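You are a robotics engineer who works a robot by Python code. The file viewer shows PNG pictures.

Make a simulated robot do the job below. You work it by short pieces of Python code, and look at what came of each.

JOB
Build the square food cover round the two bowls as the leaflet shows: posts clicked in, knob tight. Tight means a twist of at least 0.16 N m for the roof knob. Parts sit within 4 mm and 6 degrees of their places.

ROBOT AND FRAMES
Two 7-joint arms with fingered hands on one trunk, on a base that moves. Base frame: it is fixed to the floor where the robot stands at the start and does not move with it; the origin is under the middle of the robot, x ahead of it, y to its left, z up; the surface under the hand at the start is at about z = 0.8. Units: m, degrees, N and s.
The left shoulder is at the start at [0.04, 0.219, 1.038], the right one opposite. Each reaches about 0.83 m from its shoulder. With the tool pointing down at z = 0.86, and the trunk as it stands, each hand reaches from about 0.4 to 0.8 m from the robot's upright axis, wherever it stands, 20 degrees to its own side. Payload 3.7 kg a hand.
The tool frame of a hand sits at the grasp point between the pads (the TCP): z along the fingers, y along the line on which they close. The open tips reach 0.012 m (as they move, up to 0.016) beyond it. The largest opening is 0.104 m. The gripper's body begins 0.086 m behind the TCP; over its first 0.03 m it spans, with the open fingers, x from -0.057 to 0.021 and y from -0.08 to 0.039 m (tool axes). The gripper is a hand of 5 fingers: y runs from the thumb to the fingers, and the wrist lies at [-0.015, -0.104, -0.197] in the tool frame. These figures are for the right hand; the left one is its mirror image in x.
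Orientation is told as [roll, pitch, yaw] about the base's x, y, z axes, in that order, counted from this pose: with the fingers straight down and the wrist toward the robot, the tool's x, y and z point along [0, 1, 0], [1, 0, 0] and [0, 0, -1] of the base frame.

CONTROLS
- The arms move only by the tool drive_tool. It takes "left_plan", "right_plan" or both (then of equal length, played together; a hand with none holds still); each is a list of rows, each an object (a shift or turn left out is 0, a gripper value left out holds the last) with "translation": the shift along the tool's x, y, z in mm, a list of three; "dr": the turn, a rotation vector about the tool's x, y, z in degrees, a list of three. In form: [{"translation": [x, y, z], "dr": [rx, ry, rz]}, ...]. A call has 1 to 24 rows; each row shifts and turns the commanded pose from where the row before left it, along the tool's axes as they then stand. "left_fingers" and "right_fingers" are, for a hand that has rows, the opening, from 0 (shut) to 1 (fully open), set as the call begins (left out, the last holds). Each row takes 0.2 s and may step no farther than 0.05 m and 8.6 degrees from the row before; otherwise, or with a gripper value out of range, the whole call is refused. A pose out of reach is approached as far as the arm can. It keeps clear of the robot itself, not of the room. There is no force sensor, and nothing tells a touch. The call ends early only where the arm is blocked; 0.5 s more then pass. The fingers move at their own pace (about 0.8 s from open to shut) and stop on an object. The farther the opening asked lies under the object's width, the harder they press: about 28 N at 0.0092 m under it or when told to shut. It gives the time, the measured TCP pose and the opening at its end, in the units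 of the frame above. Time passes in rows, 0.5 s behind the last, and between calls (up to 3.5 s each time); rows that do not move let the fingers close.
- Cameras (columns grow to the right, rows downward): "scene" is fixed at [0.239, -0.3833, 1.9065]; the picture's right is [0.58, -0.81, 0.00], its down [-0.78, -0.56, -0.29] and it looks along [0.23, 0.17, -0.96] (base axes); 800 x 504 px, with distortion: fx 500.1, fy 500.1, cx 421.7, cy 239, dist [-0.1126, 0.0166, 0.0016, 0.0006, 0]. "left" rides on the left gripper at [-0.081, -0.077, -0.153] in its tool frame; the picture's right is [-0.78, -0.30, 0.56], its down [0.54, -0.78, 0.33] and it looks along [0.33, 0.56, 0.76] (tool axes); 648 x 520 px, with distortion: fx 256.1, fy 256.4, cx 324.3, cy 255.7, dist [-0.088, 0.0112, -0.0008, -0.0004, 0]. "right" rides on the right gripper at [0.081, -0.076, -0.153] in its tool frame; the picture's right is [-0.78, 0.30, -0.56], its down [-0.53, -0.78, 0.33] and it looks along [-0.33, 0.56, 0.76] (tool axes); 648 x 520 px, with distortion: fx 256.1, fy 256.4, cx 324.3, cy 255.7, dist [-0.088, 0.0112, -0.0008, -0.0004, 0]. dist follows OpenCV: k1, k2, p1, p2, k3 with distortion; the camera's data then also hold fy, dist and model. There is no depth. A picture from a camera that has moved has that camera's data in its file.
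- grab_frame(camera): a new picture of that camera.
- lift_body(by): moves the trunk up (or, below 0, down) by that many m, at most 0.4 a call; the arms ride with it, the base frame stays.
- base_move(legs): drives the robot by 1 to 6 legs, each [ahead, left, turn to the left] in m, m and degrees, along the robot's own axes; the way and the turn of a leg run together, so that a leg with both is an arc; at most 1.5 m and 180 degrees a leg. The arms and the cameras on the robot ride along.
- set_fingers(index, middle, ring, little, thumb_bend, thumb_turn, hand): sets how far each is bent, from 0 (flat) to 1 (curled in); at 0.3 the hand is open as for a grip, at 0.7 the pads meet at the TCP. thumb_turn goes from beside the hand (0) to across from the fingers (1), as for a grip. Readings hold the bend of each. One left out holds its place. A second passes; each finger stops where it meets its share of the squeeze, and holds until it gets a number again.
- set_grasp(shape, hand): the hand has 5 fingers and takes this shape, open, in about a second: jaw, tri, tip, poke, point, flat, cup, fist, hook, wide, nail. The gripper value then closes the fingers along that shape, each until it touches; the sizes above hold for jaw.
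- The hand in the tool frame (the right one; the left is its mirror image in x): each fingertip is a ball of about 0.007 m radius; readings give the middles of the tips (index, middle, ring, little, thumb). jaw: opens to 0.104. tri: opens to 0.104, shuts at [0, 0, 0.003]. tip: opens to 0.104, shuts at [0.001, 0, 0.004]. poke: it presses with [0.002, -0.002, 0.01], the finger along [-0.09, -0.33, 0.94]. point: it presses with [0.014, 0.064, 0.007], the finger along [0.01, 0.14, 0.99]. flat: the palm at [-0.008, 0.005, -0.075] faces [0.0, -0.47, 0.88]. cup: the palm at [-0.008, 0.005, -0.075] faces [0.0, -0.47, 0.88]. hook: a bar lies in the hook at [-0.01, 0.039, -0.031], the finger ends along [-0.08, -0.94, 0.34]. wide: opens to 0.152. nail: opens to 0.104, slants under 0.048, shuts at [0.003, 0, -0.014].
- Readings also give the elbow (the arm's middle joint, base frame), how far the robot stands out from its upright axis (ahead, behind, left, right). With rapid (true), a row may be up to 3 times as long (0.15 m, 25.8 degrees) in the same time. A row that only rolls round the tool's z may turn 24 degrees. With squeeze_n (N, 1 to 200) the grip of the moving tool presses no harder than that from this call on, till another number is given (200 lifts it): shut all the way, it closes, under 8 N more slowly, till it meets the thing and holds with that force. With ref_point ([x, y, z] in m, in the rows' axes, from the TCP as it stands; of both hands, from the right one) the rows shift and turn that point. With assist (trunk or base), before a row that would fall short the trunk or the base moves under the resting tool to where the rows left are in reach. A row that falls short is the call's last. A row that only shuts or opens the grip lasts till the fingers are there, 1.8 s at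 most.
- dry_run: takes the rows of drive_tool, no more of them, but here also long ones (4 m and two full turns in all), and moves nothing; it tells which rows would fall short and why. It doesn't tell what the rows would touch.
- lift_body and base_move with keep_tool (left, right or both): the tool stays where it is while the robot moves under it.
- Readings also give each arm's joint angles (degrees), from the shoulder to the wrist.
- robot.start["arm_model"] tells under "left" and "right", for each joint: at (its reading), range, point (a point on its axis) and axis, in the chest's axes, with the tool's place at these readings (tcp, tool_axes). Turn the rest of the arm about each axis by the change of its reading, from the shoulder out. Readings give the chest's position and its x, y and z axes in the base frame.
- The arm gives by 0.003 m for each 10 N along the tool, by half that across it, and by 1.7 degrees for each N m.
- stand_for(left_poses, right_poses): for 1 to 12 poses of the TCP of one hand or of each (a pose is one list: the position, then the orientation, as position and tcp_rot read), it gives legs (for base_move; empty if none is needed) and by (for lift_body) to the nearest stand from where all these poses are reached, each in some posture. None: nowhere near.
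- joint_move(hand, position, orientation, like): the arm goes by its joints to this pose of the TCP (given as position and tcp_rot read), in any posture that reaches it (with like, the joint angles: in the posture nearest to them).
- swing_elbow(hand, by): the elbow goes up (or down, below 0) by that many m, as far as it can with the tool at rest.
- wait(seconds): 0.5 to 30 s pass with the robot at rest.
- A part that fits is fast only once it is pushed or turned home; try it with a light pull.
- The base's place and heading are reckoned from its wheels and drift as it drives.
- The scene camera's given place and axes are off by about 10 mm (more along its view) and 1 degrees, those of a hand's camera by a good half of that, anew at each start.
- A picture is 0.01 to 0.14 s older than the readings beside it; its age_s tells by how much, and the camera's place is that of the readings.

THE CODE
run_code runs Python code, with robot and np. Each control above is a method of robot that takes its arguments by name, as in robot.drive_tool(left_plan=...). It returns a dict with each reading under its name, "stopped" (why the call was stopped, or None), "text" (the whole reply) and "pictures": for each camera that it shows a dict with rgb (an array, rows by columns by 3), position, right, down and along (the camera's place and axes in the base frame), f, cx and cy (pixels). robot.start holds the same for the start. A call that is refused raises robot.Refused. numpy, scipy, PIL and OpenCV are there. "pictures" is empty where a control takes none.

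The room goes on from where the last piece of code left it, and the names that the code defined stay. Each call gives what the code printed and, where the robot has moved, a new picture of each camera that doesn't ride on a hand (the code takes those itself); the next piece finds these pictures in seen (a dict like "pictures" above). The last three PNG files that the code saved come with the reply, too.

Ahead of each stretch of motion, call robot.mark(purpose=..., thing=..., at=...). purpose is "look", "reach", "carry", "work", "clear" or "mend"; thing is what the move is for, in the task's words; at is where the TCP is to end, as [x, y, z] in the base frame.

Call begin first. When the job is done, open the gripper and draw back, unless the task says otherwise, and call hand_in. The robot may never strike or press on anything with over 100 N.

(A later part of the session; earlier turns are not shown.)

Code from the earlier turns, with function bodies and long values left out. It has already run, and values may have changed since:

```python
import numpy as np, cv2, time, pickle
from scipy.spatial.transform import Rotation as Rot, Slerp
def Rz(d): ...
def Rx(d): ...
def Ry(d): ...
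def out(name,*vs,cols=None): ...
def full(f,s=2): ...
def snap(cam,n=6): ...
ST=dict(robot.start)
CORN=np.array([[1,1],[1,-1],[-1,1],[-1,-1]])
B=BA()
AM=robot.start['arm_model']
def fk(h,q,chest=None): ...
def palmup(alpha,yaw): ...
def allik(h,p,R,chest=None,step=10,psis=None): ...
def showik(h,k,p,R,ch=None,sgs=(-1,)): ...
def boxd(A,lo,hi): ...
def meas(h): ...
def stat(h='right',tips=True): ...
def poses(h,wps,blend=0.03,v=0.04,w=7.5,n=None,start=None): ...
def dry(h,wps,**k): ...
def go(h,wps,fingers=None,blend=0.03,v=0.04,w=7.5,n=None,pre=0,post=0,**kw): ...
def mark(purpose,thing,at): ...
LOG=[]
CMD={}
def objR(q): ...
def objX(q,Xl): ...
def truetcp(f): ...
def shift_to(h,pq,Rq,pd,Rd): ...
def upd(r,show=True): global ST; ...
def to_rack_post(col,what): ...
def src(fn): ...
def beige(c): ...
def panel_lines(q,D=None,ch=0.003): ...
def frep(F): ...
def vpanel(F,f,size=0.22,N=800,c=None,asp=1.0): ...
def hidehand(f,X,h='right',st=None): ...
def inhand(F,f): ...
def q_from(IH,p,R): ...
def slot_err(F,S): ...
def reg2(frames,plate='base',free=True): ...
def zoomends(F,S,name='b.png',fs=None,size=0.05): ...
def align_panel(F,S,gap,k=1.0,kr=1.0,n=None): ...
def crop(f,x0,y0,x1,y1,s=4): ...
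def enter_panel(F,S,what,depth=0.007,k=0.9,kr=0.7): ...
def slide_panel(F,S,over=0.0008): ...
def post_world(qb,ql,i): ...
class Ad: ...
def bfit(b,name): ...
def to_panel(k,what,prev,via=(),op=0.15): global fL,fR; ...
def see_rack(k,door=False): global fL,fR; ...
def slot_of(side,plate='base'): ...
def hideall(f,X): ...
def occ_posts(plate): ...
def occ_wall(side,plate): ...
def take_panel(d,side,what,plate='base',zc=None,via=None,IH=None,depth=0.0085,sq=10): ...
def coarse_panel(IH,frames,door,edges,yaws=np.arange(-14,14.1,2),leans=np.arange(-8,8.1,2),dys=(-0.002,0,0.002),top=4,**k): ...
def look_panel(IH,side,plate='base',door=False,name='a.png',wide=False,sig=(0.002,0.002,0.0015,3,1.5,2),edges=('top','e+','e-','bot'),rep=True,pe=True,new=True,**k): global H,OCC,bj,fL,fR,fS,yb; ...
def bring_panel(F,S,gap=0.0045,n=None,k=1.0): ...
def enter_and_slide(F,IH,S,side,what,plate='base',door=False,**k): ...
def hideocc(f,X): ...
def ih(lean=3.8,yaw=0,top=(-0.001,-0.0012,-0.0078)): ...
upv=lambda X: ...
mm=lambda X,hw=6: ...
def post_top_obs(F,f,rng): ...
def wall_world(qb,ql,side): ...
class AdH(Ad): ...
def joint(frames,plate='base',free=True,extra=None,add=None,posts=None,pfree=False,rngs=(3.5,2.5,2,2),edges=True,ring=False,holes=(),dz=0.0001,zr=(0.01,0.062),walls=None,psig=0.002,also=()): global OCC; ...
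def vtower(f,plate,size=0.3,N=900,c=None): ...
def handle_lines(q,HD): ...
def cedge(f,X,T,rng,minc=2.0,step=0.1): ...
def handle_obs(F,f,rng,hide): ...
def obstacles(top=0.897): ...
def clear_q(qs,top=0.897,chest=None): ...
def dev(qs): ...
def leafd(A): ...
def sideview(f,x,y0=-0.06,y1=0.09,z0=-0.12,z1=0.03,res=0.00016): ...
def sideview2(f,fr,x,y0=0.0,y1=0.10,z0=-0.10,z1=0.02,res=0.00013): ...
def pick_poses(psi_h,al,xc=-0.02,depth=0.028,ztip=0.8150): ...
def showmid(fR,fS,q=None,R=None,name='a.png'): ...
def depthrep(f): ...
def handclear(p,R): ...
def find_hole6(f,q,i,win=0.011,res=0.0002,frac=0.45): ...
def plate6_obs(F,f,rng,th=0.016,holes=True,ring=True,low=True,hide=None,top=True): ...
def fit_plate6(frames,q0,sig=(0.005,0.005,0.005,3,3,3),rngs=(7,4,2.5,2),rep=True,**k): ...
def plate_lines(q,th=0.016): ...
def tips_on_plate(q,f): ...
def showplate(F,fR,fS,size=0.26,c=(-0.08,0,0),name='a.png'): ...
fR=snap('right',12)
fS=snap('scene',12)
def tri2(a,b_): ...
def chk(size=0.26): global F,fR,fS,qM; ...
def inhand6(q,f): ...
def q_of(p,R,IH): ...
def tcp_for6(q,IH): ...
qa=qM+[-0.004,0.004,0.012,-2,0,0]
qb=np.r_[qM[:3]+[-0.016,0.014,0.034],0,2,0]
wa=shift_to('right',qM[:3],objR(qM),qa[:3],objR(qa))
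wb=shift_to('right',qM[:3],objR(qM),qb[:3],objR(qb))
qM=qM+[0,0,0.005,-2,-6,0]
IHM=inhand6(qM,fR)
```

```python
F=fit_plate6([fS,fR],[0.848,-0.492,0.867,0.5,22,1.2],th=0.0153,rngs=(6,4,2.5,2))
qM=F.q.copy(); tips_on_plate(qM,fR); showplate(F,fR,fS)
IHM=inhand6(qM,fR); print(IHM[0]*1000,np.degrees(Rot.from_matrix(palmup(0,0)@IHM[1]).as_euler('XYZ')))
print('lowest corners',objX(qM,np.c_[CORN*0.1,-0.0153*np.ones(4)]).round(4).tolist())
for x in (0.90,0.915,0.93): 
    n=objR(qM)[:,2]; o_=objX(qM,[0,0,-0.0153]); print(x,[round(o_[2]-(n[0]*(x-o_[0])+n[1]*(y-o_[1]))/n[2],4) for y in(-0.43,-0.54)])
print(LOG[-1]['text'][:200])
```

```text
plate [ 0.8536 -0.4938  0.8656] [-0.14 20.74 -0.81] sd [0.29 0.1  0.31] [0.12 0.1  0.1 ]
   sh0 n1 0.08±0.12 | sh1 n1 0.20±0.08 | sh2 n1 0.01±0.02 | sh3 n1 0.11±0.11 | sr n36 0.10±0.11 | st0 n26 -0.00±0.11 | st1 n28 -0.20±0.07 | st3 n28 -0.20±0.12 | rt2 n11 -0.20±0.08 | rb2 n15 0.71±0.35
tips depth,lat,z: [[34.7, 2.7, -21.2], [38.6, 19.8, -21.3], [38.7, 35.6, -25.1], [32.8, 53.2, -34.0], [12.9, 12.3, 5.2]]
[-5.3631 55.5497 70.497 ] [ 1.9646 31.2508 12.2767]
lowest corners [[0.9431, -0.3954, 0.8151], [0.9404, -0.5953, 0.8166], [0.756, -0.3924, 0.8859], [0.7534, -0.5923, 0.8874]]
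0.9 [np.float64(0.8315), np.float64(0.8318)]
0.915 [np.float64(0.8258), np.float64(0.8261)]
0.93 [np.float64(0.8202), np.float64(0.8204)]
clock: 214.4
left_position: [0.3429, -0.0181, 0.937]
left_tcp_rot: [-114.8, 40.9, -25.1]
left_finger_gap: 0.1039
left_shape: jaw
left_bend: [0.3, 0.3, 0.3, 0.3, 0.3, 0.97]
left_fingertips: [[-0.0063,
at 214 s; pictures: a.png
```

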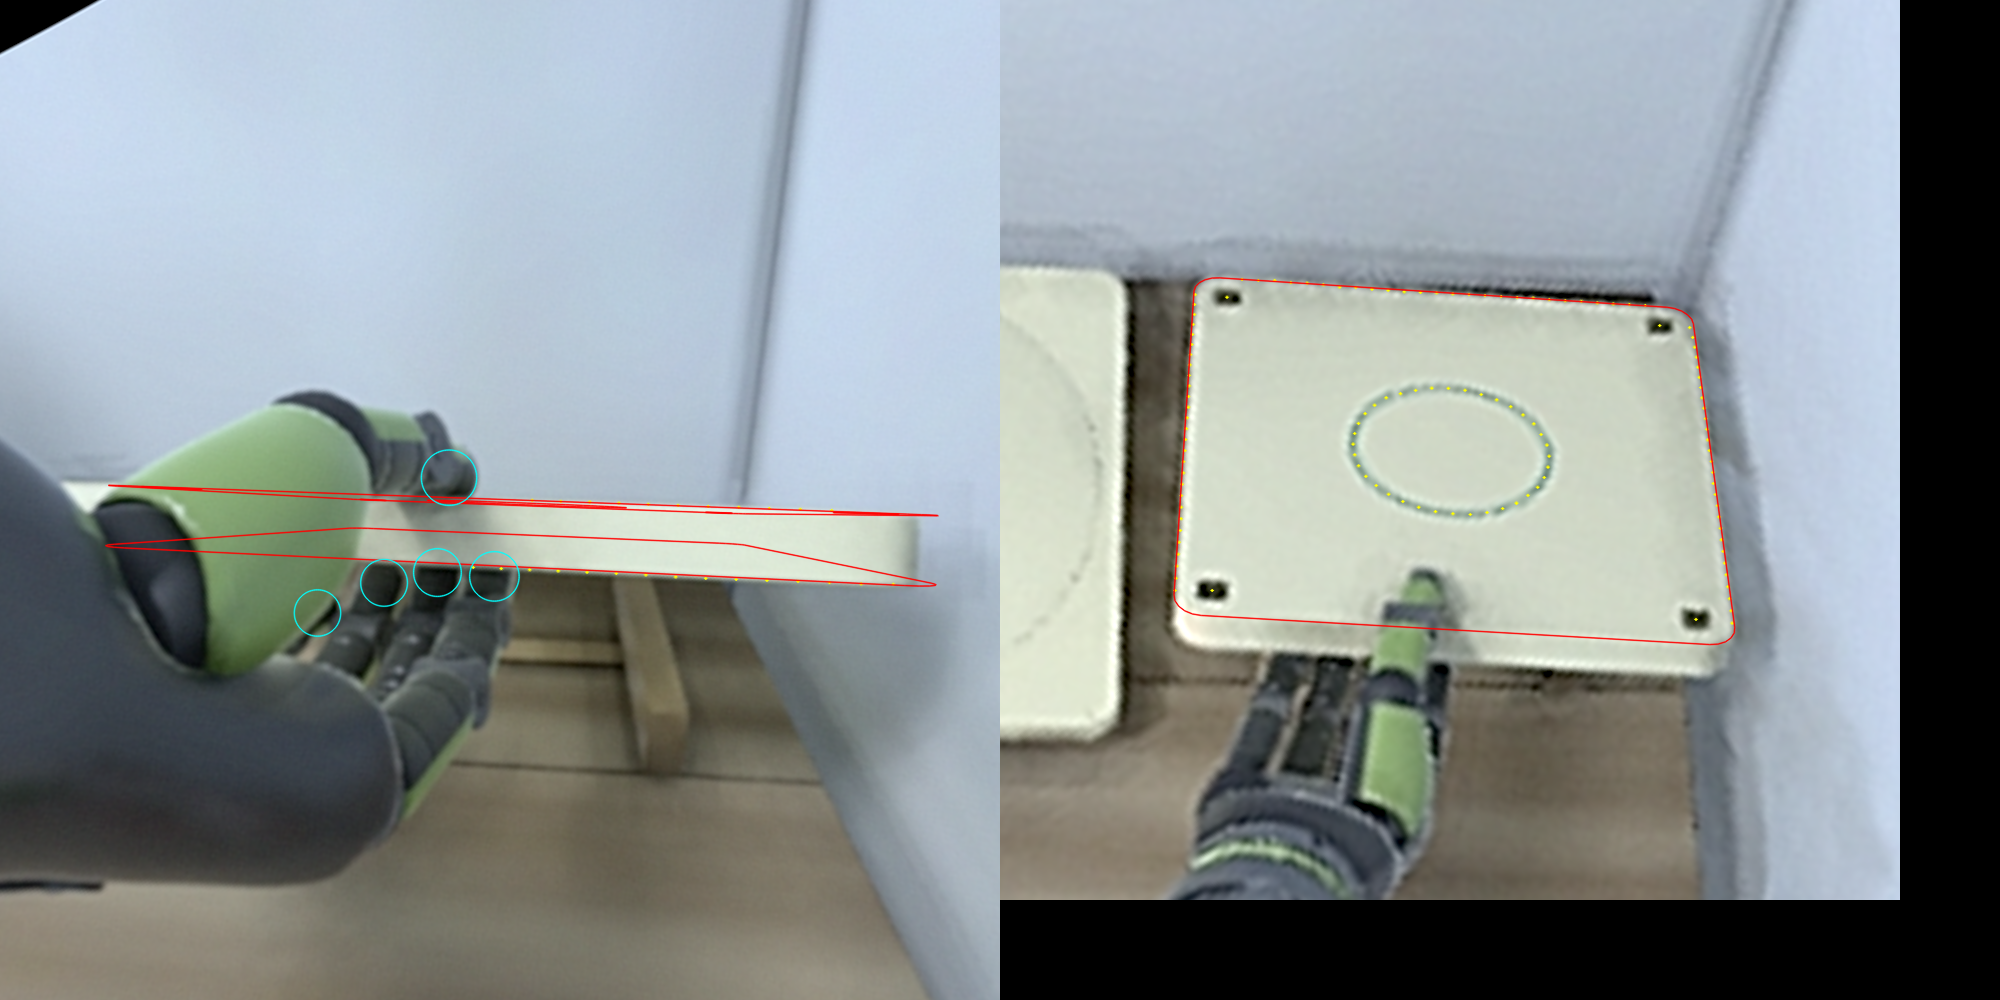

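```python
r=upd(robot.wait(seconds=1.0))
chk()
IHM=inhand6(qM,fR); print(IHM[0]*1000,np.degrees(Rot.from_matrix(palmup(0,0)@IHM[1]).as_euler('XYZ')))
```

```text
right t=215.4 [ 0.7756 -0.4768  0.907 ] [148.6, 77.1, -43.3] err mm [0.3 0.4 0.6] deg [0.13 0.13 0.05] gap 0.0202 elb [0.2794, -0.3875, 1.0147] q [49, 44, -44, 53, -157, 25, 32] chest [0.0525, 0.0367, 1.1616]
   bend [0.44, 0.45, 0.44, 0.44, 0.8, 1.0] tips [[6.5, 40.5, 4.2], [-11.1, 40.1, 4.3], [-26.6, 41.1, -0.5], [-42.6, 43.3, -13.2], [2.9, 5.7, -2.1]]
plate [ 0.8536 -0.4937  0.8657 -0.0795 20.7031 -0.7431]
tips depth,lat,z: [[34.8, 2.7, -21.2], [38.7, 19.9, -21.3], [38.7, 35.7, -25.2], [32.9, 53.2, -34.1], [13.0, 12.4, 5.2]]
[-5.2681 55.4826 70.4399] [ 2.0952 31.2241 12.2108]
at 215 s; pictures: scene, a.png
```

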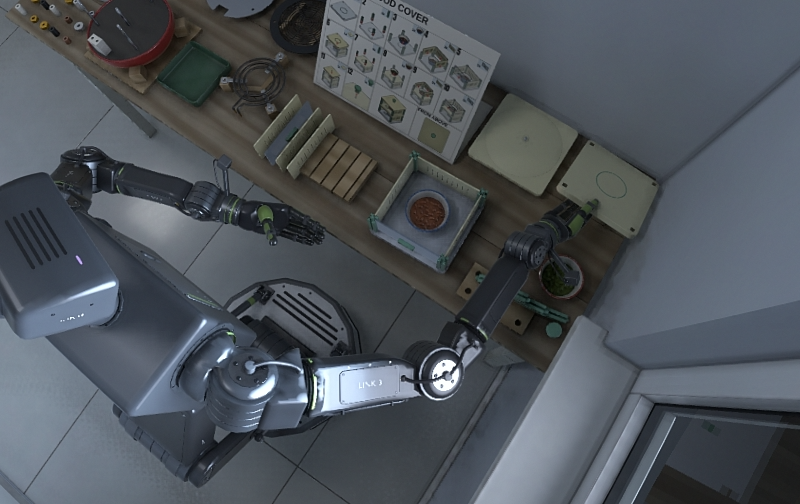

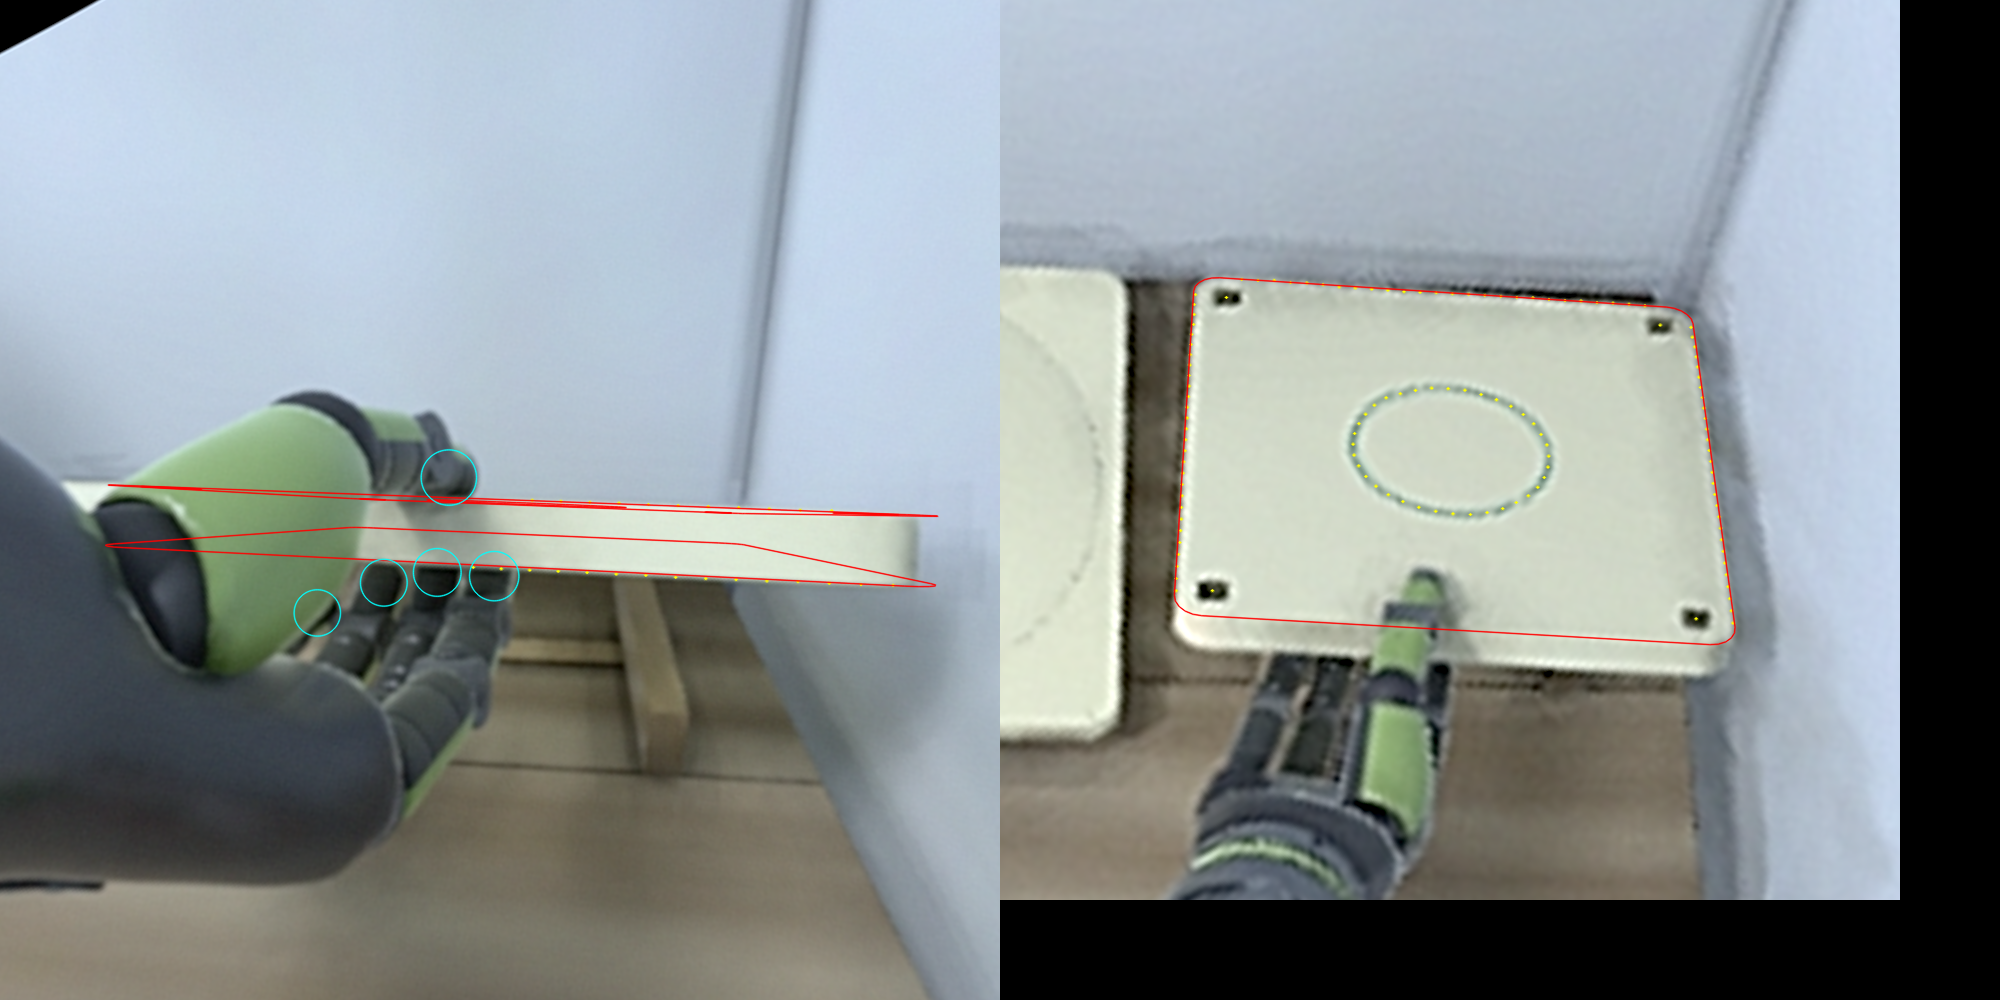

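```python
B.P['base'][2]=0.8182; qB=B.P['base'].copy(); ZR=0.8882; TH=0.0157
def q6(pos,Rm): return np.r_[pos,Rot.from_matrix(Rm).as_euler('XYZ',degrees=True)]
def place_q(tilt,dz=0.0,qB=None,dxy=(0,0)):
    """plate pose with its far holes over the left pegs, near side up by tilt"""
    qB=B.P['base'] if qB is None else qB
    Rm=Rz(qB[3]+90)@Ry(tilt); hf=np.r_[qB[:2],ZR]+Rz(qB[3])@[dxy[0],0.087+dxy[1],0]+[0,0,0.009*np.tan(np.radians(tilt))+dz]
    return q6(hf-Rm@[0.087,0,-TH],Rm)
def IH_with(relpitch,roll=2):
    # turn the plate in the hand about the pinch
    c=np.array([0,0.023,0.001]); Rrel=palmup(0,0).T@Rx(roll)@Ry(relpitch)@Rz(12.2)
    return c+Rrel@IHM[1].T@(IHM[0]-c),Rrel
for rp in (31,24,17):
    IH=IH_with(rp)
    for nm,q in (('lift',q6([0.84,-0.48,0.93],Ry(14))),('mid',q6([0.72,-0.36,0.96],Rz(45)@Ry(14))),('place',place_q(14,0.0)),('place8',place_q(8,0.0))):
        p,R=tcp_for6(q,IH); showik('right','%d %s %s'%(rp,nm,p.round(3)),p,R)
print(AM['right']['range'])
```

```text
31 lift [ 0.758 -0.464  0.962]: [-1] psi 0..130 best m65 psi90 q[63, 56, -76, 67, 5, -24, -104]  
31 mid [ 0.651 -0.407  0.992]: [-1] psi 0..180 best m55 psi50 q[20, 52, 1, 75, 103, -53, 117]  
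31 place [ 0.554 -0.265  0.959]: [-1] psi 10..100 best m29 psi70 q[38, 57, -35, 65, 135, -83, 83]  
31 place8 [ 0.555 -0.271  0.94 ]: [-1] psi 10..140 best m25 psi70 q[37, 53, -36, 57, 139, -87, 77]  
24 lift [ 0.76  -0.465  0.963]: [-1] psi 0..130 best m52 psi100 q[77, 56, -95, 67, 25, -25, -111]  
24 mid [ 0.653 -0.406  0.993]: [-1] psi 0..180 best m50 psi70 q[28, 65, -21, 77, 113, -44, 122]  
24 place [ 0.555 -0.262  0.96 ]: [-1] psi 10..100 best m34 psi70 q[39, 59, -35, 70, 128, -81, 88]  
24 place8 [ 0.555 -0.268  0.941]: [-1] psi 10..100 best m31 psi70 q[38, 56, -36, 62, 133, -84, 82]  
17 lift [ 0.763 -0.465  0.963]: [-1] psi 0..130 best m43 psi100 q[81, 55, -97, 64, 45, -29, -129]  
17 mid [ 0.655 -0.404  0.993]: [-1] psi 0..180 best m44 psi80 q[44, 72, -43, 78, 113, -43, 128]  
17 place [ 0.555 -0.259  0.96 ]: [-1] psi 20..170 best m35 psi70 q[41, 60, -36, 74, 122, -80, 93]  
17 place8 [ 0.555 -0.266  0.942]: [-1] psi 10..100 best m33 psi70 q[39, 58, -36, 68, 127, -82, 87]  
[[-66.0, 170.0], [-23.0, 147.0], [-147.0, 147.0], [2.0, 144.0], [-164.0, 164.0], [-115.0, 115.0], [-172.0, 172.0]]
at 215 s; pictures: none, as the robot has not moved
```

```python
p,R=meas('right'); showik('right','now',p,R); print(ST['right_joint angles'])
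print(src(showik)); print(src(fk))
s=allik('right',p,R); print([(x[1],x[3].round(0).tolist()) for x in s][:12])
p_,R_,P_=fk('right',np.array(ST['right_joint angles'])); print(p_-p,np.degrees(Rot.from_matrix(R_@R.T).as_rotvec()))
print(AM['right']['at'],np.array(AM['right']['axis']).round(2))
```

```text
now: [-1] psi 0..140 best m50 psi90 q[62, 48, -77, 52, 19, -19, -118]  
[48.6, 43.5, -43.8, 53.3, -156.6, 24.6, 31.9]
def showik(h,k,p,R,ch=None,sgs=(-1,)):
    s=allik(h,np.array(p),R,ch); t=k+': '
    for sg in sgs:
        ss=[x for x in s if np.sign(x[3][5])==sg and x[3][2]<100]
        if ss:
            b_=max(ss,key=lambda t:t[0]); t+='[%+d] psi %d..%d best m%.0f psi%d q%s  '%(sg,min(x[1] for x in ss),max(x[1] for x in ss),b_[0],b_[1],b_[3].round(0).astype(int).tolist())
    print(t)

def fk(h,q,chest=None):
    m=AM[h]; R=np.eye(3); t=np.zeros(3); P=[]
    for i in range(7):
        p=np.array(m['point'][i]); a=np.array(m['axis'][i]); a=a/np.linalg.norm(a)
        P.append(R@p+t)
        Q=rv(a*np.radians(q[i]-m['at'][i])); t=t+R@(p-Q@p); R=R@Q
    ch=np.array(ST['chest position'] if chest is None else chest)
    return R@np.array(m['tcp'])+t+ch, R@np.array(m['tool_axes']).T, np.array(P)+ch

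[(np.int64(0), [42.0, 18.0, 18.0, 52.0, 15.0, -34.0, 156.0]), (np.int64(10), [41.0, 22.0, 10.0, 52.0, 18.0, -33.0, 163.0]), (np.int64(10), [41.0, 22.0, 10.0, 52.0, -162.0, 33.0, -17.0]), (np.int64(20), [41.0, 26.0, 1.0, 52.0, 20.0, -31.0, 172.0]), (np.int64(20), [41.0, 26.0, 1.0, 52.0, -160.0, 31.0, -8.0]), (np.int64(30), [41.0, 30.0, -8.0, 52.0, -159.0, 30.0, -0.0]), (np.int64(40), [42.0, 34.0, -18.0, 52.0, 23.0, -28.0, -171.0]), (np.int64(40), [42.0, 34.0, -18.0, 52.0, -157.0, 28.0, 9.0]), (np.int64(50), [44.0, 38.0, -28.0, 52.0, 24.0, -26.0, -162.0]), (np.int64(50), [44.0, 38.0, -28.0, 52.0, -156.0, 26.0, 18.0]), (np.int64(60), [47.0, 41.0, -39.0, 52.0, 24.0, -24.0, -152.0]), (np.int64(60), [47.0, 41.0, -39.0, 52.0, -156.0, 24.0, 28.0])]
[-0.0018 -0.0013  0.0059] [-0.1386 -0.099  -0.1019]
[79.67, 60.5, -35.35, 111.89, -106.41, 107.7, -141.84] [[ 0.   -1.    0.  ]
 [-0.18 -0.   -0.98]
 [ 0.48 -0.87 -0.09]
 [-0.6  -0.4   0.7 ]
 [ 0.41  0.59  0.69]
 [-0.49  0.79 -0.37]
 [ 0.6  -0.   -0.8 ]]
at 215 s; pictures: none, as the robot has not moved
```

```python
r=upd(robot.set_fingers(hand='right',thumb_bend=0.83))
stat('right')
fR=snap('right'); fS=snap('scene')
def best_fit(frames,q,pitches=(0,-5,-10,-15,5),rolls=(0,5),pivot=(-0.075,0.01,-0.008)):
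    best=None
    for dp in pitches:
        for dr in rolls:
            Rm=objR(q)@Rx(dr)@Ry(dp); q1=q6(objX(q,pivot)-Rm@pivot,Rm)
            F=fit_plate6(frames,q1,th=TH,rngs=(5,3,2),rep=False); e=F.res(F.q); sc=np.sum(1/(1+e*e))
            if best is None or sc>best[0]: best=(sc,F)
    F=best[1]; print('score %.0f'%best[0],'plate',F.q[:3].round(4),F.q[3:].round(2)); F.report(); return F
def chk2(**k):
    global F,qM,IHM
    F=best_fit([fS,fR],qM,**k); qM=F.q.copy(); tips_on_plate(qM,fR); showplate(F,fR,fS)
    IHM=inhand6(qM,fR); print('in hand',(IHM[0]*1000).round(1),np.degrees(Rot.from_matrix(palmup(0,0)@IHM[1]).as_euler('XYZ')).round(1))
chk2()
```

```text
right t=216.8 [ 0.7758 -0.4783  0.9077] [148.5, 77.3, -43.4] err mm [ 0.5 -1.1  1.3] deg [0.25 0.29 0.05] gap 0.016 elb [0.2794, -0.3875, 1.0147] q [49, 43, -44, 53, -156, 24, 32] chest [0.0525, 0.0367, 1.1616]
   bend [0.4, 0.44, 0.44, 0.44, 0.99, 0.79] tips [[5.1, 47.2, 2.8], [-10.5, 40.7, 3.8], [-26.6, 41.1, -0.5], [-41.5, 43.5, -13.4], [8.8, 20.3, -11.8]]
score 64 plate [ 0.8694 -0.5058  0.8701] [15.33 -5.31 -2.68]
   sh0 n1 0.03±0.08 | sh1 n1 -1.16±0.29 | sh3 n1 -0.35±3.24 | sr n27 -0.74±1.34 | st0 n28 0.23±0.20 | st3 n21 -0.07±0.65 | rh3 n1 1.63±1.71 | rt0 n8 -0.30±0.65 | rt2 n13 -0.08±0.31 | rb2 n12 0.14±0.15
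tips depth,lat,z: [[14.7, 8.5, -3.1], [17.3, 25.2, -3.1], [15.3, 40.1, -10.3], [4.8, 53.9, -20.0], [-2.7, 17.2, 20.7]]
in hand [ 2.2 55.8 88.4] [22.9  8.1  5.2]
at 217 s; pictures: scene, a.png
```

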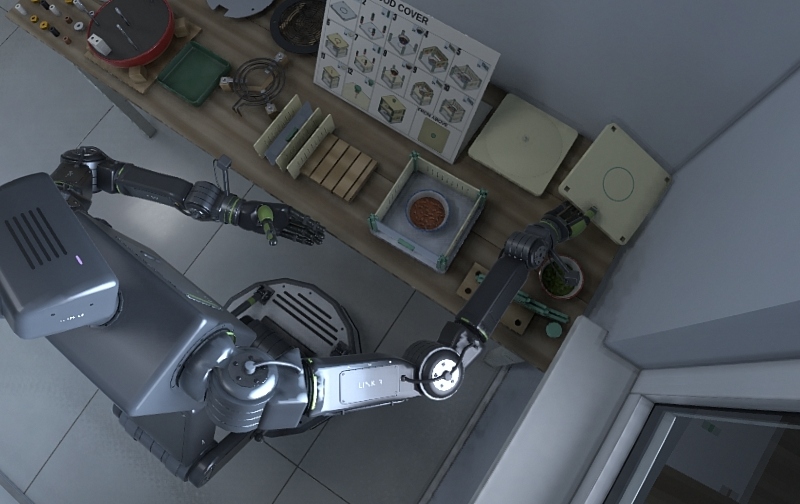

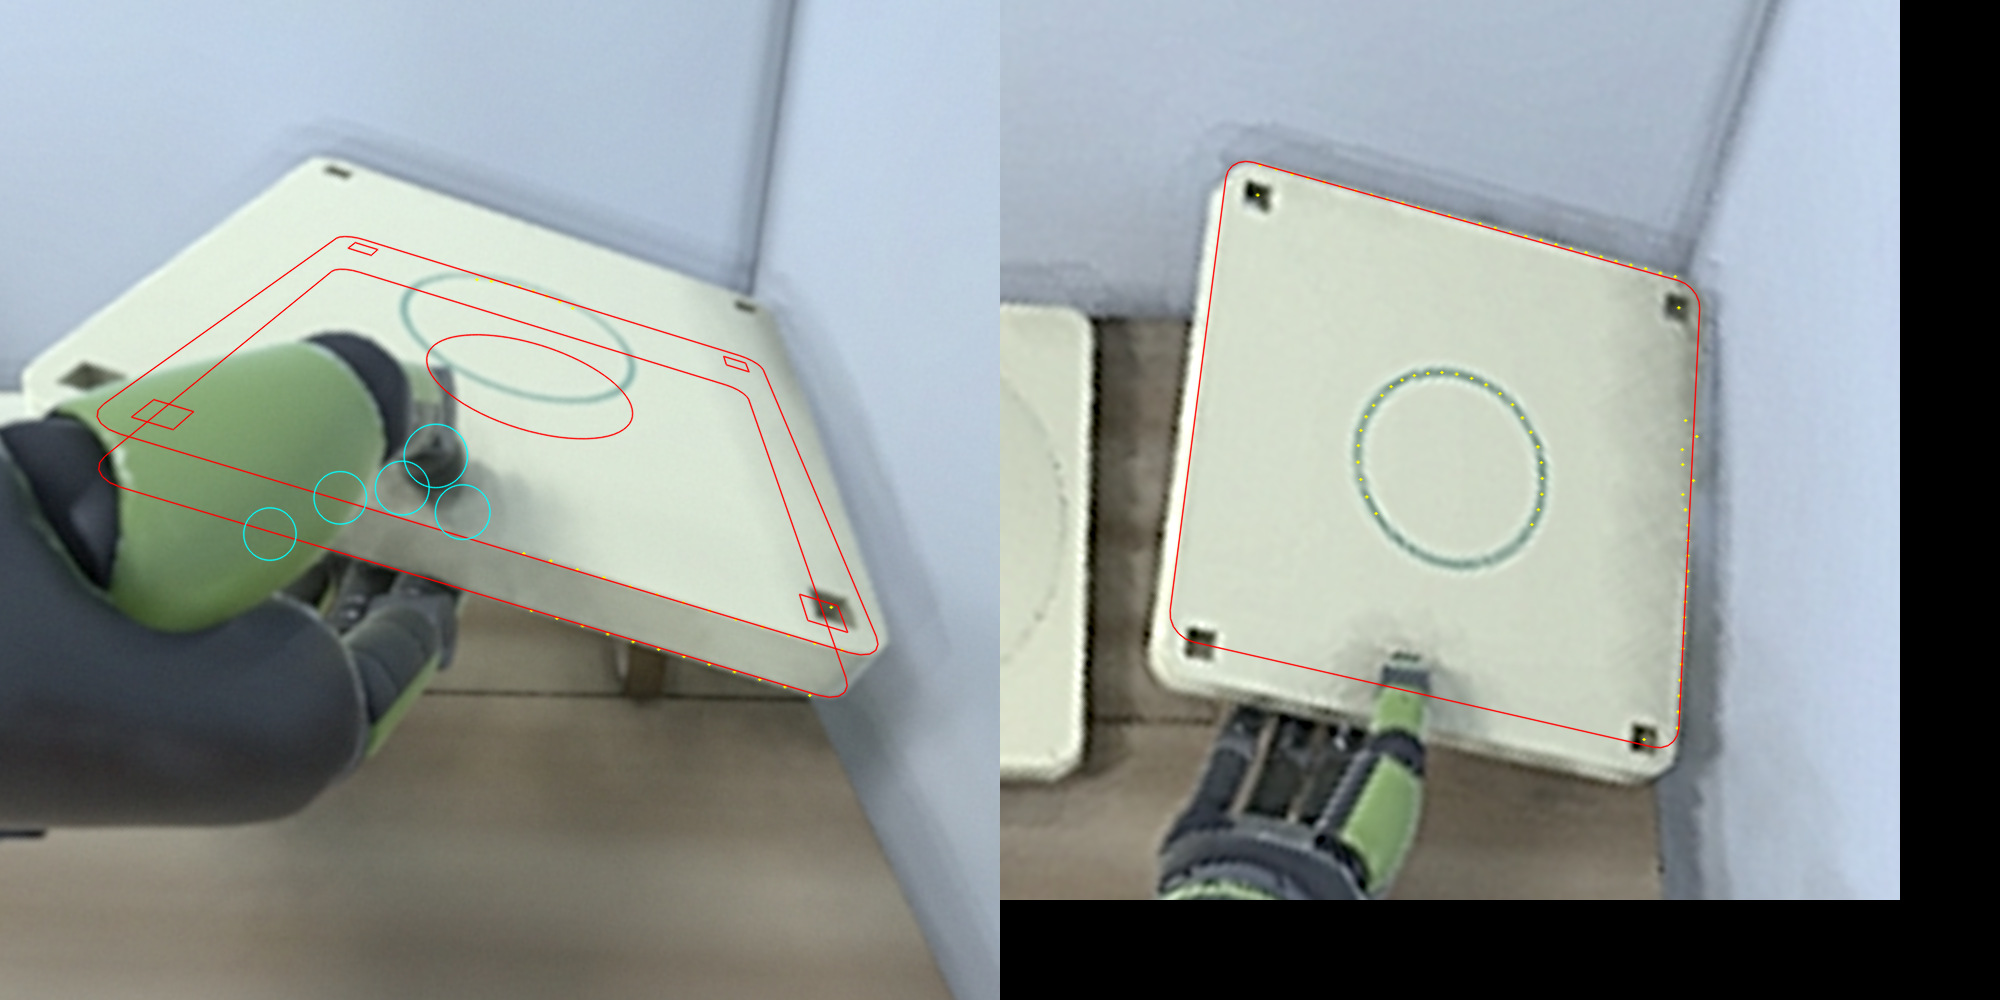

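```python
c=np.array([-0.082,0.012,-0.008]); cw=meas('right')[0]+meas('right')[1]@[0.004,0.032,-0.004]
Rm=Rx(17)@Ry(-6)@Rz(-3); qM=q6(cw-Rm@c,Rm)
chk2(pitches=(0,-3,3),rolls=(0,-3,3))
print('corners',objX(qM,np.c_[CORN*0.1,-TH*np.ones(4)]).round(4).tolist(),objX(qM,np.c_[CORN*0.1,0*np.ones(4)]).round(4).tolist())
```

```text
score 135 plate [ 0.8495 -0.5028  0.8925] [ 16.55 -10.77  -1.3 ]
   sh0 n1 -0.16±0.01 | sh1 n1 -0.34±0.02 | sh2 n1 -0.23±0.20 | sh3 n1 -0.11±0.18 | sr n36 -0.00±0.33 | st0 n28 -0.40±0.07 | st3 n18 -0.12±0.43 | rh0 n1 -0.04±0.20 | rh1 n1 -0.47±0.32 | rh3 n1 -1.72±0.45 | rr n36 -0.10±0.16 | rt0 n27 0.19±0.10 | rt1 n19 -0.28±0.20 | rt2 n13 -0.08±0.20 | rb2 n12 -0.57±0.12 | rt3 n11 -1.47±0.21
tips depth,lat,z: [[30.9, 1.4, -19.3], [33.8, 18.0, -19.9], [31.4, 32.8, -27.2], [20.4, 46.6, -36.3], [16.0, 11.0, 5.9]]
in hand [ 6.2 30.3 72.8] [24.9  2.9  6.2]
corners [[0.9528, -0.4102, 0.9239], [0.9484, -0.6016, 0.8661], [0.7564, -0.3952, 0.8894], [0.7519, -0.5866, 0.8316]] [[0.9499, -0.4146, 0.9387], [0.9454, -0.606, 0.8809], [0.7535, -0.3996, 0.9041], [0.749, -0.591, 0.8464]]
at 217 s; pictures: a.png
```

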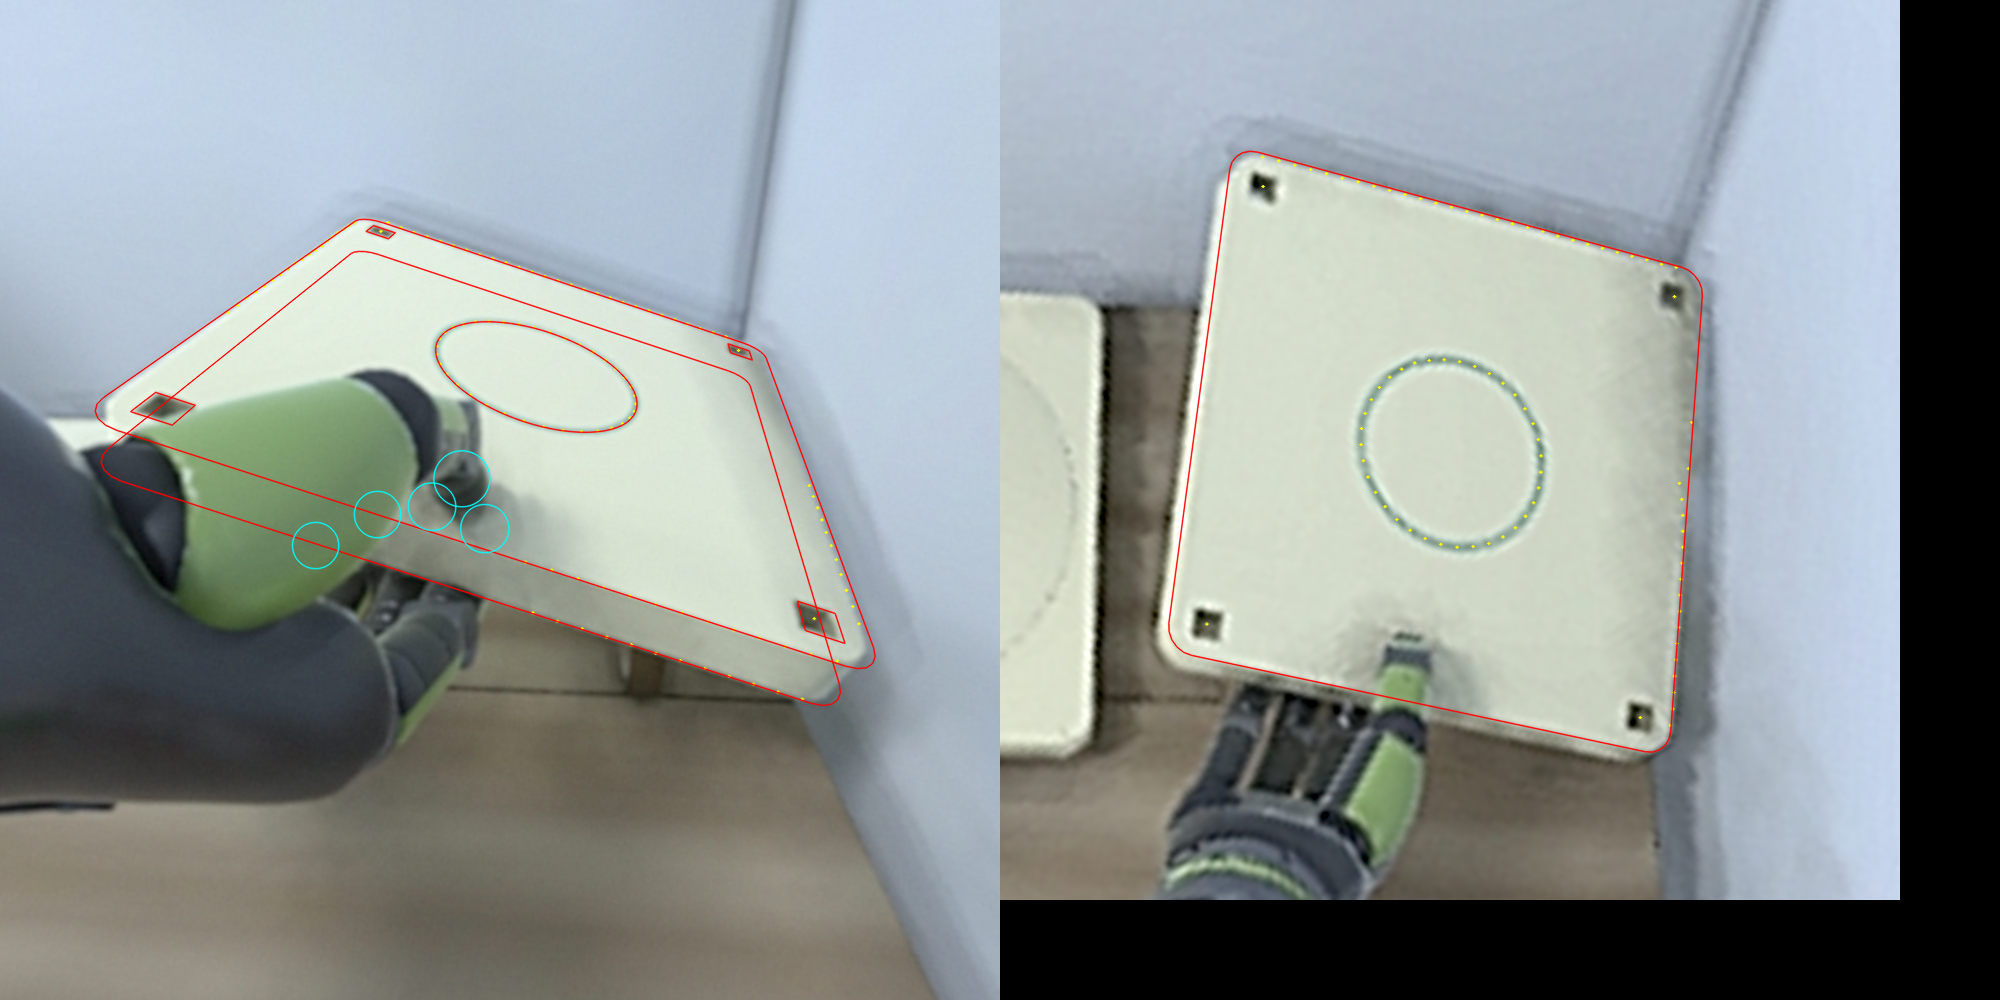

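```python
def plate_pts(q):
    s=np.linspace(-0.1,0.1,11); E=[[a,b_] for a in s for b_ in s if max(abs(a),abs(b_))>0.099 or (a*100)%4==0]
    E=np.clip(np.array(E),-0.1,0.1); E=E*np.where(np.abs(E).min(1)>0.099,0.975,1)[:,None]
    return objX(q,np.vstack([np.c_[E,np.zeros(len(E))],np.c_[E,-TH*np.ones(len(E))]]))
def track(ps,q0_=None,sg=1):
    """joint path near the present posture"""
    q=np.array(ST['right_joint angles'] if q0_ is None else q0_); qs=[]
    for p,R in ps:
        s=[x for x in allik('right',p,R,step=5)]
        if not s: print('unreachable',p); continue
        x=min(s,key=lambda x:np.abs(x[3]-q).max()+0.3*np.abs(x[3]-q).mean()-0.15*min(x[0],30)); q=x[3]; qs.append(q)
    return qs
def carry_check(wps,IH,top=0.897,**k):
    ps=poses('right',wps,**k); ob=obstacles(top); ob['wall']=([-1,-0.9,0],[1.2,-0.607,2]); ob['back']=([0.975,-1,0],[1.2,1,2]); ob['roof']=([0.74,-0.375,0.8],[0.945,-0.17,0.86]); ob['lefthand']=([0.1,-0.1,0.85],[0.40,0.25,1.05]); res={}
    for i,(p,R) in enumerate(ps):
        P=np.c_[plate_pts(q_of(p,R,IH)),np.zeros(len(plate_pts(qM)))]
        for k_,(lo,hi) in ob.items(): res.setdefault(k_,[]).append(boxd(P,lo,hi))
    print(len(ps),'plate',{k_:(round(min(v),3),int(np.argmin(v))) for k_,v in res.items()})
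    qs=track(ps); print('arm',clear_q(qs,top)); print(np.round(qs[::3]).astype(int).tolist()); return ps
def via(pos,yaw,roll,pitch): return q6(pos,Rz(yaw)@Rx(roll)@Ry(pitch))
dC=CMD['right'][0]-truetcp(fR)[0]
def W(q,v): p,R=tcp_for6(q,IHM); return (p+dC,R,v)
qs_=[via(qM[:3]+[-0.008,0.016,0.02],0,14,-4),via([0.805,-0.445,0.965],12,5,3),via([0.69,-0.33,0.985],55,0,9),via(place_q(15,0.05)[:3]+[0.02,-0.02,0],88,0,14),place_q(15,0.022)]
wps=[W(q,v) for q,v in zip(qs_,(0.01,0.022,0.028,0.028,0.014))]
ps=carry_check(wps,IHM,w=4.5,blend=0.03)
print([w_[0].round(3).tolist() for w_ in wps])
d=dry('right',wps,w=4.5)
```

```text
28 plate {'tower': (np.float64(0.011), 27), 'table': (np.float64(0.039), 0), 'sill': (np.float64(0.185), 13), 'wall': (np.float64(0.007), 0), 'back': (np.float64(0.025), 0), 'bowl': (np.float64(0.084), 2), 'posts': (np.float64(0.113), 27), 'rack': (np.float64(0.203), 27), 'leaf': (np.float64(0.015), 22), 'roof': (np.float64(0.038), 0), 'lefthand': (np.float64(0.058), 27)}
arm {'tower': (0.011, 27), 'table': (0.026, 0), 'sill': (0.048, 0), 'wall': (0.064, 13), 'back': (0.158, 0), 'bowl': (0.025, 0), 'posts': (0.057, 0), 'rack': (0.364, 27), 'leaf': (0.19, 27), 'left': (0.248, 27)}
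[[49, 44, -45, 54, -155, 26, 30], [50, 48, -44, 63, -147, 36, 21], [51, 57, -46, 76, -137, 43, 7], [45, 62, -39, 83, -122, 44, -13], [39, 66, -31, 86, -105, 45, -35], [35, 69, -25, 87, -90, 50, -55], [34, 70, -23, 88, -80, 57, -70], [36, 70, -25, 90, -75, 64, -79], [41, 68, -31, 91, -71, 71, -88], [39, 66, -31, 91, -71, 72, -92]]
[[0.768, -0.464, 0.933], [0.731, -0.435, 0.991], [0.629, -0.369, 1.016], [0.555, -0.263, 1.015], [0.542, -0.245, 0.988]]
dry 24 every row is in reach
at 217 s; pictures: scene
```

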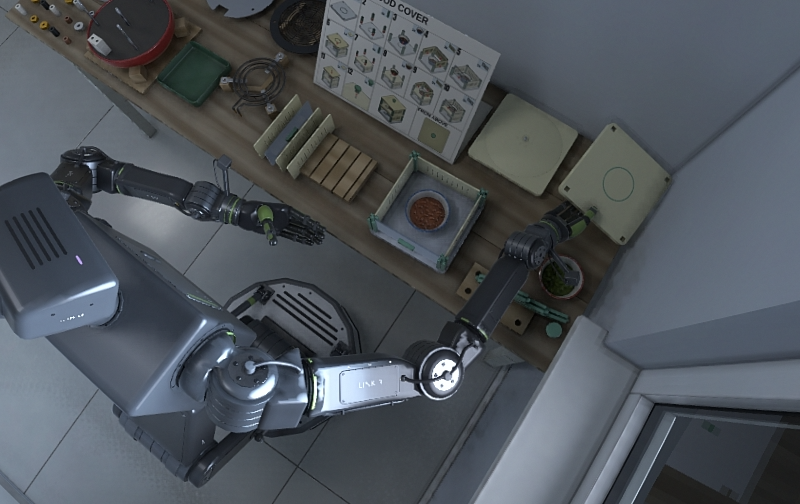

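```python
mark('carry','middle plate',wps[-1][0])
r=go('right',wps[:2],w=4,blend=0.02)
stat('right')
fR=snap('right'); fS=snap('scene')
qM=q_of(*meas('right'),IHM)
chk2(pitches=(0,5,10),rolls=(0,-4,4))
```

```text
right t=219.2 [ 0.7304 -0.435   0.9917] [87.7, 69.6, -86.4] err mm [-0.3  0.1  0.9] deg [-0.19  0.14 -0.07] gap 0.016 elb [0.239, -0.4477, 1.0736] q [56, 60, -52, 79, -133, 44, 6] chest [0.0522, 0.0366, 1.1616]
   bend [0.4, 0.44, 0.44, 0.44, 1.0, 0.78] tips [[4.2, 47.2, 3.2], [-11.3, 39.7, 4.7], [-26.6, 41.1, -0.5], [-41.5, 43.5, -13.4], [10.2, 19.9, -11.6]]
score 132 plate [ 0.8051 -0.4434  0.9666] [ 4.05  3.74 13.01]
   sh0 n1 -0.08±0.46 | sh1 n1 -0.01±0.62 | sh2 n1 -0.12±0.43 | sh3 n1 -0.04±0.46 | sr n36 -0.00±0.50 | st0 n28 -1.01±0.10 | st3 n28 -0.35±0.14 | rh0 n1 0.14±0.24 | rh1 n1 -0.33±0.19 | rh3 n1 -0.44±0.35 | rr n36 0.01±0.33 | rt0 n28 0.29±0.12 | rt1 n20 -0.21±0.11 | rt2 n14 -0.20±0.18 | rb2 n10 -0.44±0.39 | rt3 n28 -0.09±0.16
tips depth,lat,z: [[30.4, 3.0, -21.4], [34.1, 19.8, -21.0], [30.9, 33.7, -28.9], [20.1, 47.7, -37.9], [15.3, 10.9, 5.2]]
in hand [ 6.5 28.  73.8] [24.8  2.5  7.3]
at 219 s; pictures: scene, a.png
```

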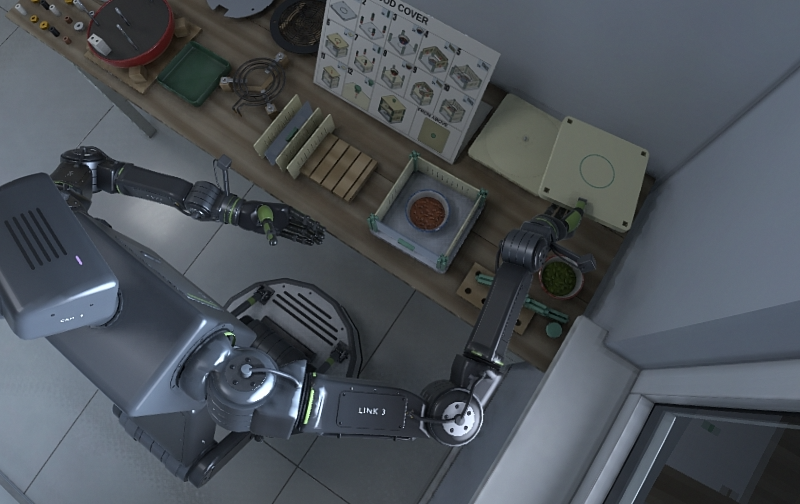

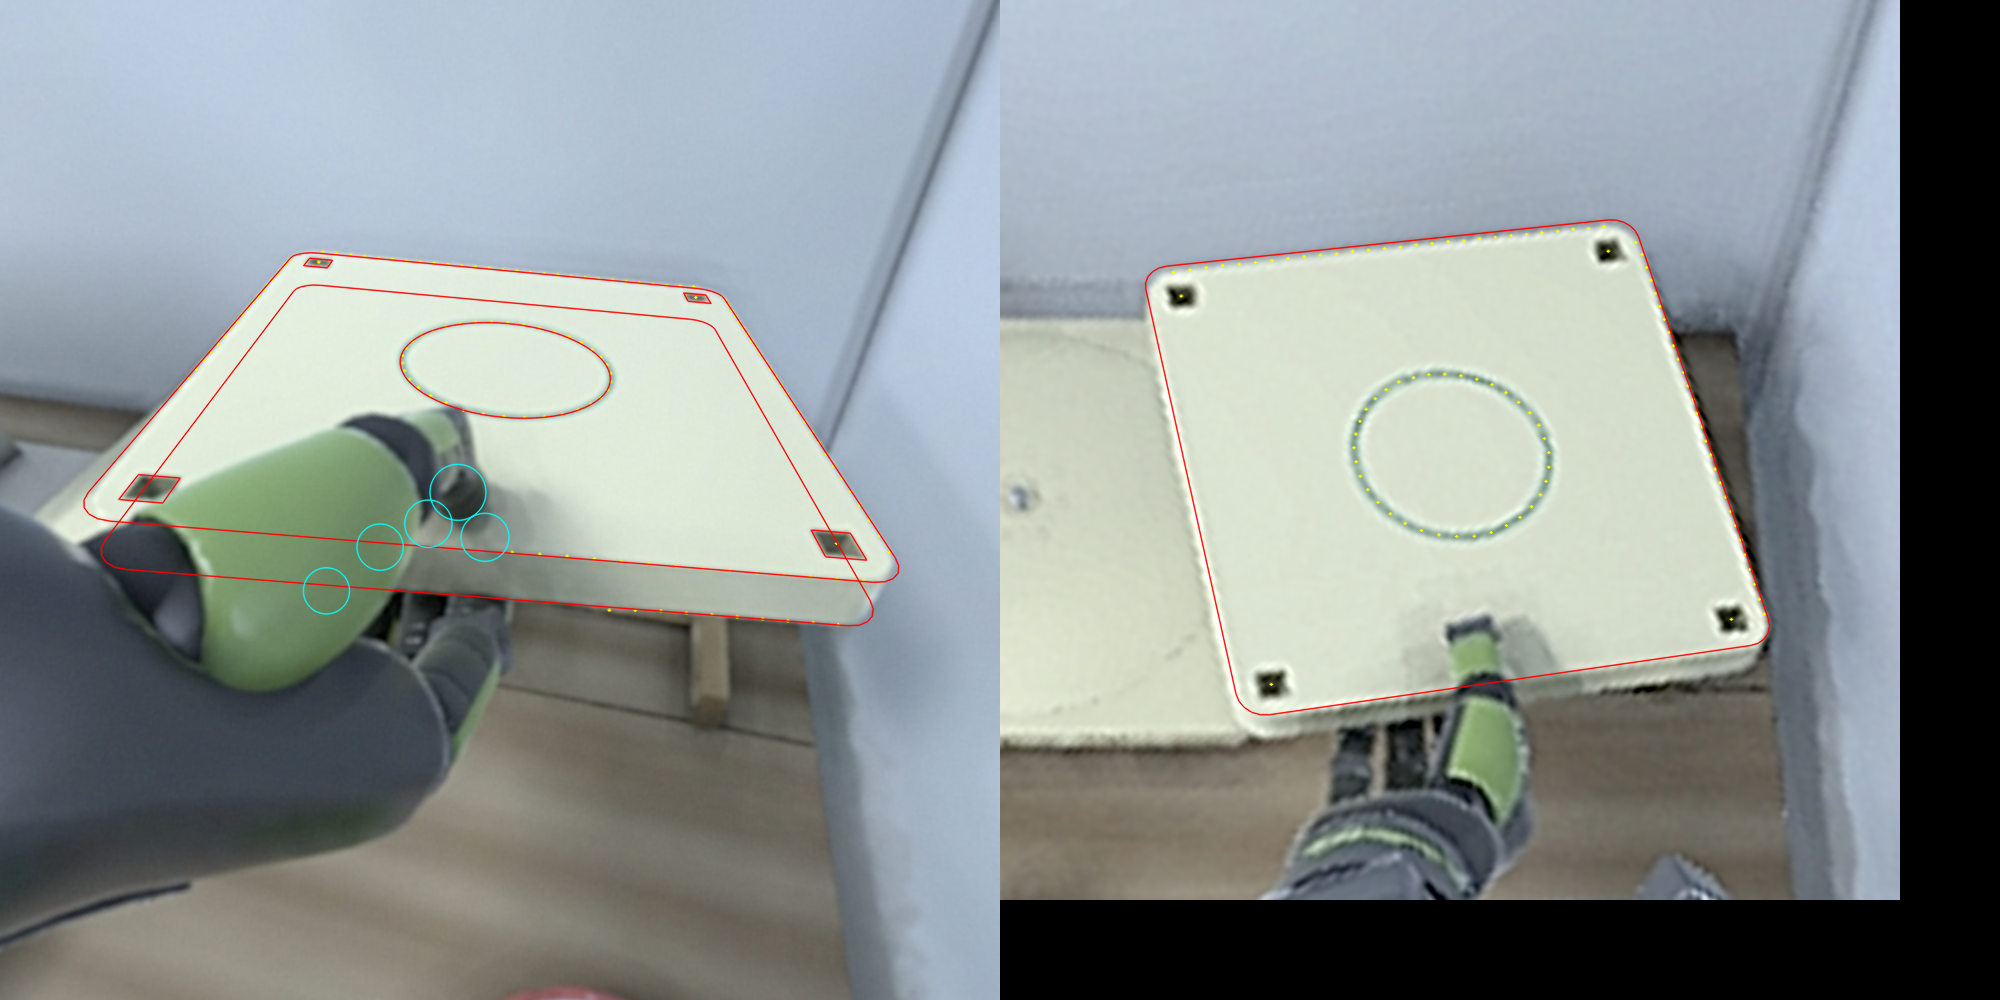

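```python
Fr=fit_plate6([fR],qM,th=TH,rngs=(3,2,2)); IHM=inhand6(Fr.q,fR); print((IHM[0]*1000).round(1))
fL0=snap('left',12); fS0=snap('scene',12)
dC=np.zeros(3)
qs_=[via([0.68,-0.335,0.985],55,0,9),via(place_q(15,0.05)[:3]+[0.012,-0.02,0],89,0,14),place_q(15,0.024)]
wps=[W(q,v) for q,v in zip(qs_,(0.028,0.028,0.014))]
ps=carry_check(wps,IHM,w=4.5,blend=0.04)
mark('carry','middle plate',wps[-1][0])
r=go('right',wps,w=4.5,blend=0.04)
stat('right')
fR=snap('right'); fS=snap('scene'); fL=snap('left')
qM=q_of(*meas('right'),IHM)
out('b.png',full(fR,1.5),full(fL,1.5))
```

```text
plate [ 0.8062 -0.4435  0.9662] [ 4.23  3.57 13.1 ] sd [0.13 0.07 0.07] [0.05 0.04 0.06]
   rh0 n1 -0.12±0.03 | rh1 n1 -0.27±0.07 | rh3 n1 -0.19±0.23 | rr n35 -0.01±0.13 | rt0 n28 -0.01±0.11 | rt1 n20 0.02±0.14 | rt2 n14 0.01±0.17 | rb2 n10 0.02±0.39 | rt3 n28 0.00±0.09
[ 6.5 28.5 74.9]
21 plate {'tower': (np.float64(0.014), 20), 'table': (np.float64(0.111), 20), 'sill': (np.float64(0.178), 7), 'wall': (np.float64(0.05), 0), 'back': (np.float64(0.055), 0), 'bowl': (np.float64(0.122), 0), 'posts': (np.float64(0.116), 20), 'rack': (np.float64(0.205), 20), 'leaf': (np.float64(0.02), 14), 'roof': (np.float64(0.086), 14), 'lefthand': (np.float64(0.059), 20)}
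arm {'tower': (0.014, 20), 'table': (0.108, 0), 'sill': (0.086, 5), 'wall': (0.062, 6), 'back': (0.22, 0), 'bowl': (0.079, 1), 'posts': (0.074, 20), 'rack': (0.368, 20), 'leaf': (0.192, 20), 'left': (0.25, 20)}
[[54, 62, -51, 80, -130, 42, 3], [52, 69, -52, 85, -112, 38, -17], [45, 74, -43, 88, -93, 40, -42], [41, 76, -37, 89, -79, 46, -62], [40, 77, -37, 91, -71, 53, -75], [46, 76, -42, 92, -66, 60, -85], [51, 74, -48, 93, -64, 64, -91]]
right t=223.8 [ 0.5415 -0.2494  0.9893] [64.0, 60.8, -26.4] err mm [ 0.5 -1.7 -1.2] deg [ 0.21  0.22 -0.19] gap 0.0162 elb [0.1846, -0.4784, 1.0988] q [49, 72, -47, 93, -65, 65, -93] chest [0.0525, 0.0378, 1.1609]
   bend [0.4, 0.44, 0.44, 0.44, 1.0, 0.78] tips [[4.2, 47.2, 3.2], [-11.3, 39.7, 4.7], [-26.6, 41.1, -0.5], [-41.5, 43.5, -13.4], [10.2, 19.9, -11.6]]
at 224 s; pictures: scene, b.png
```

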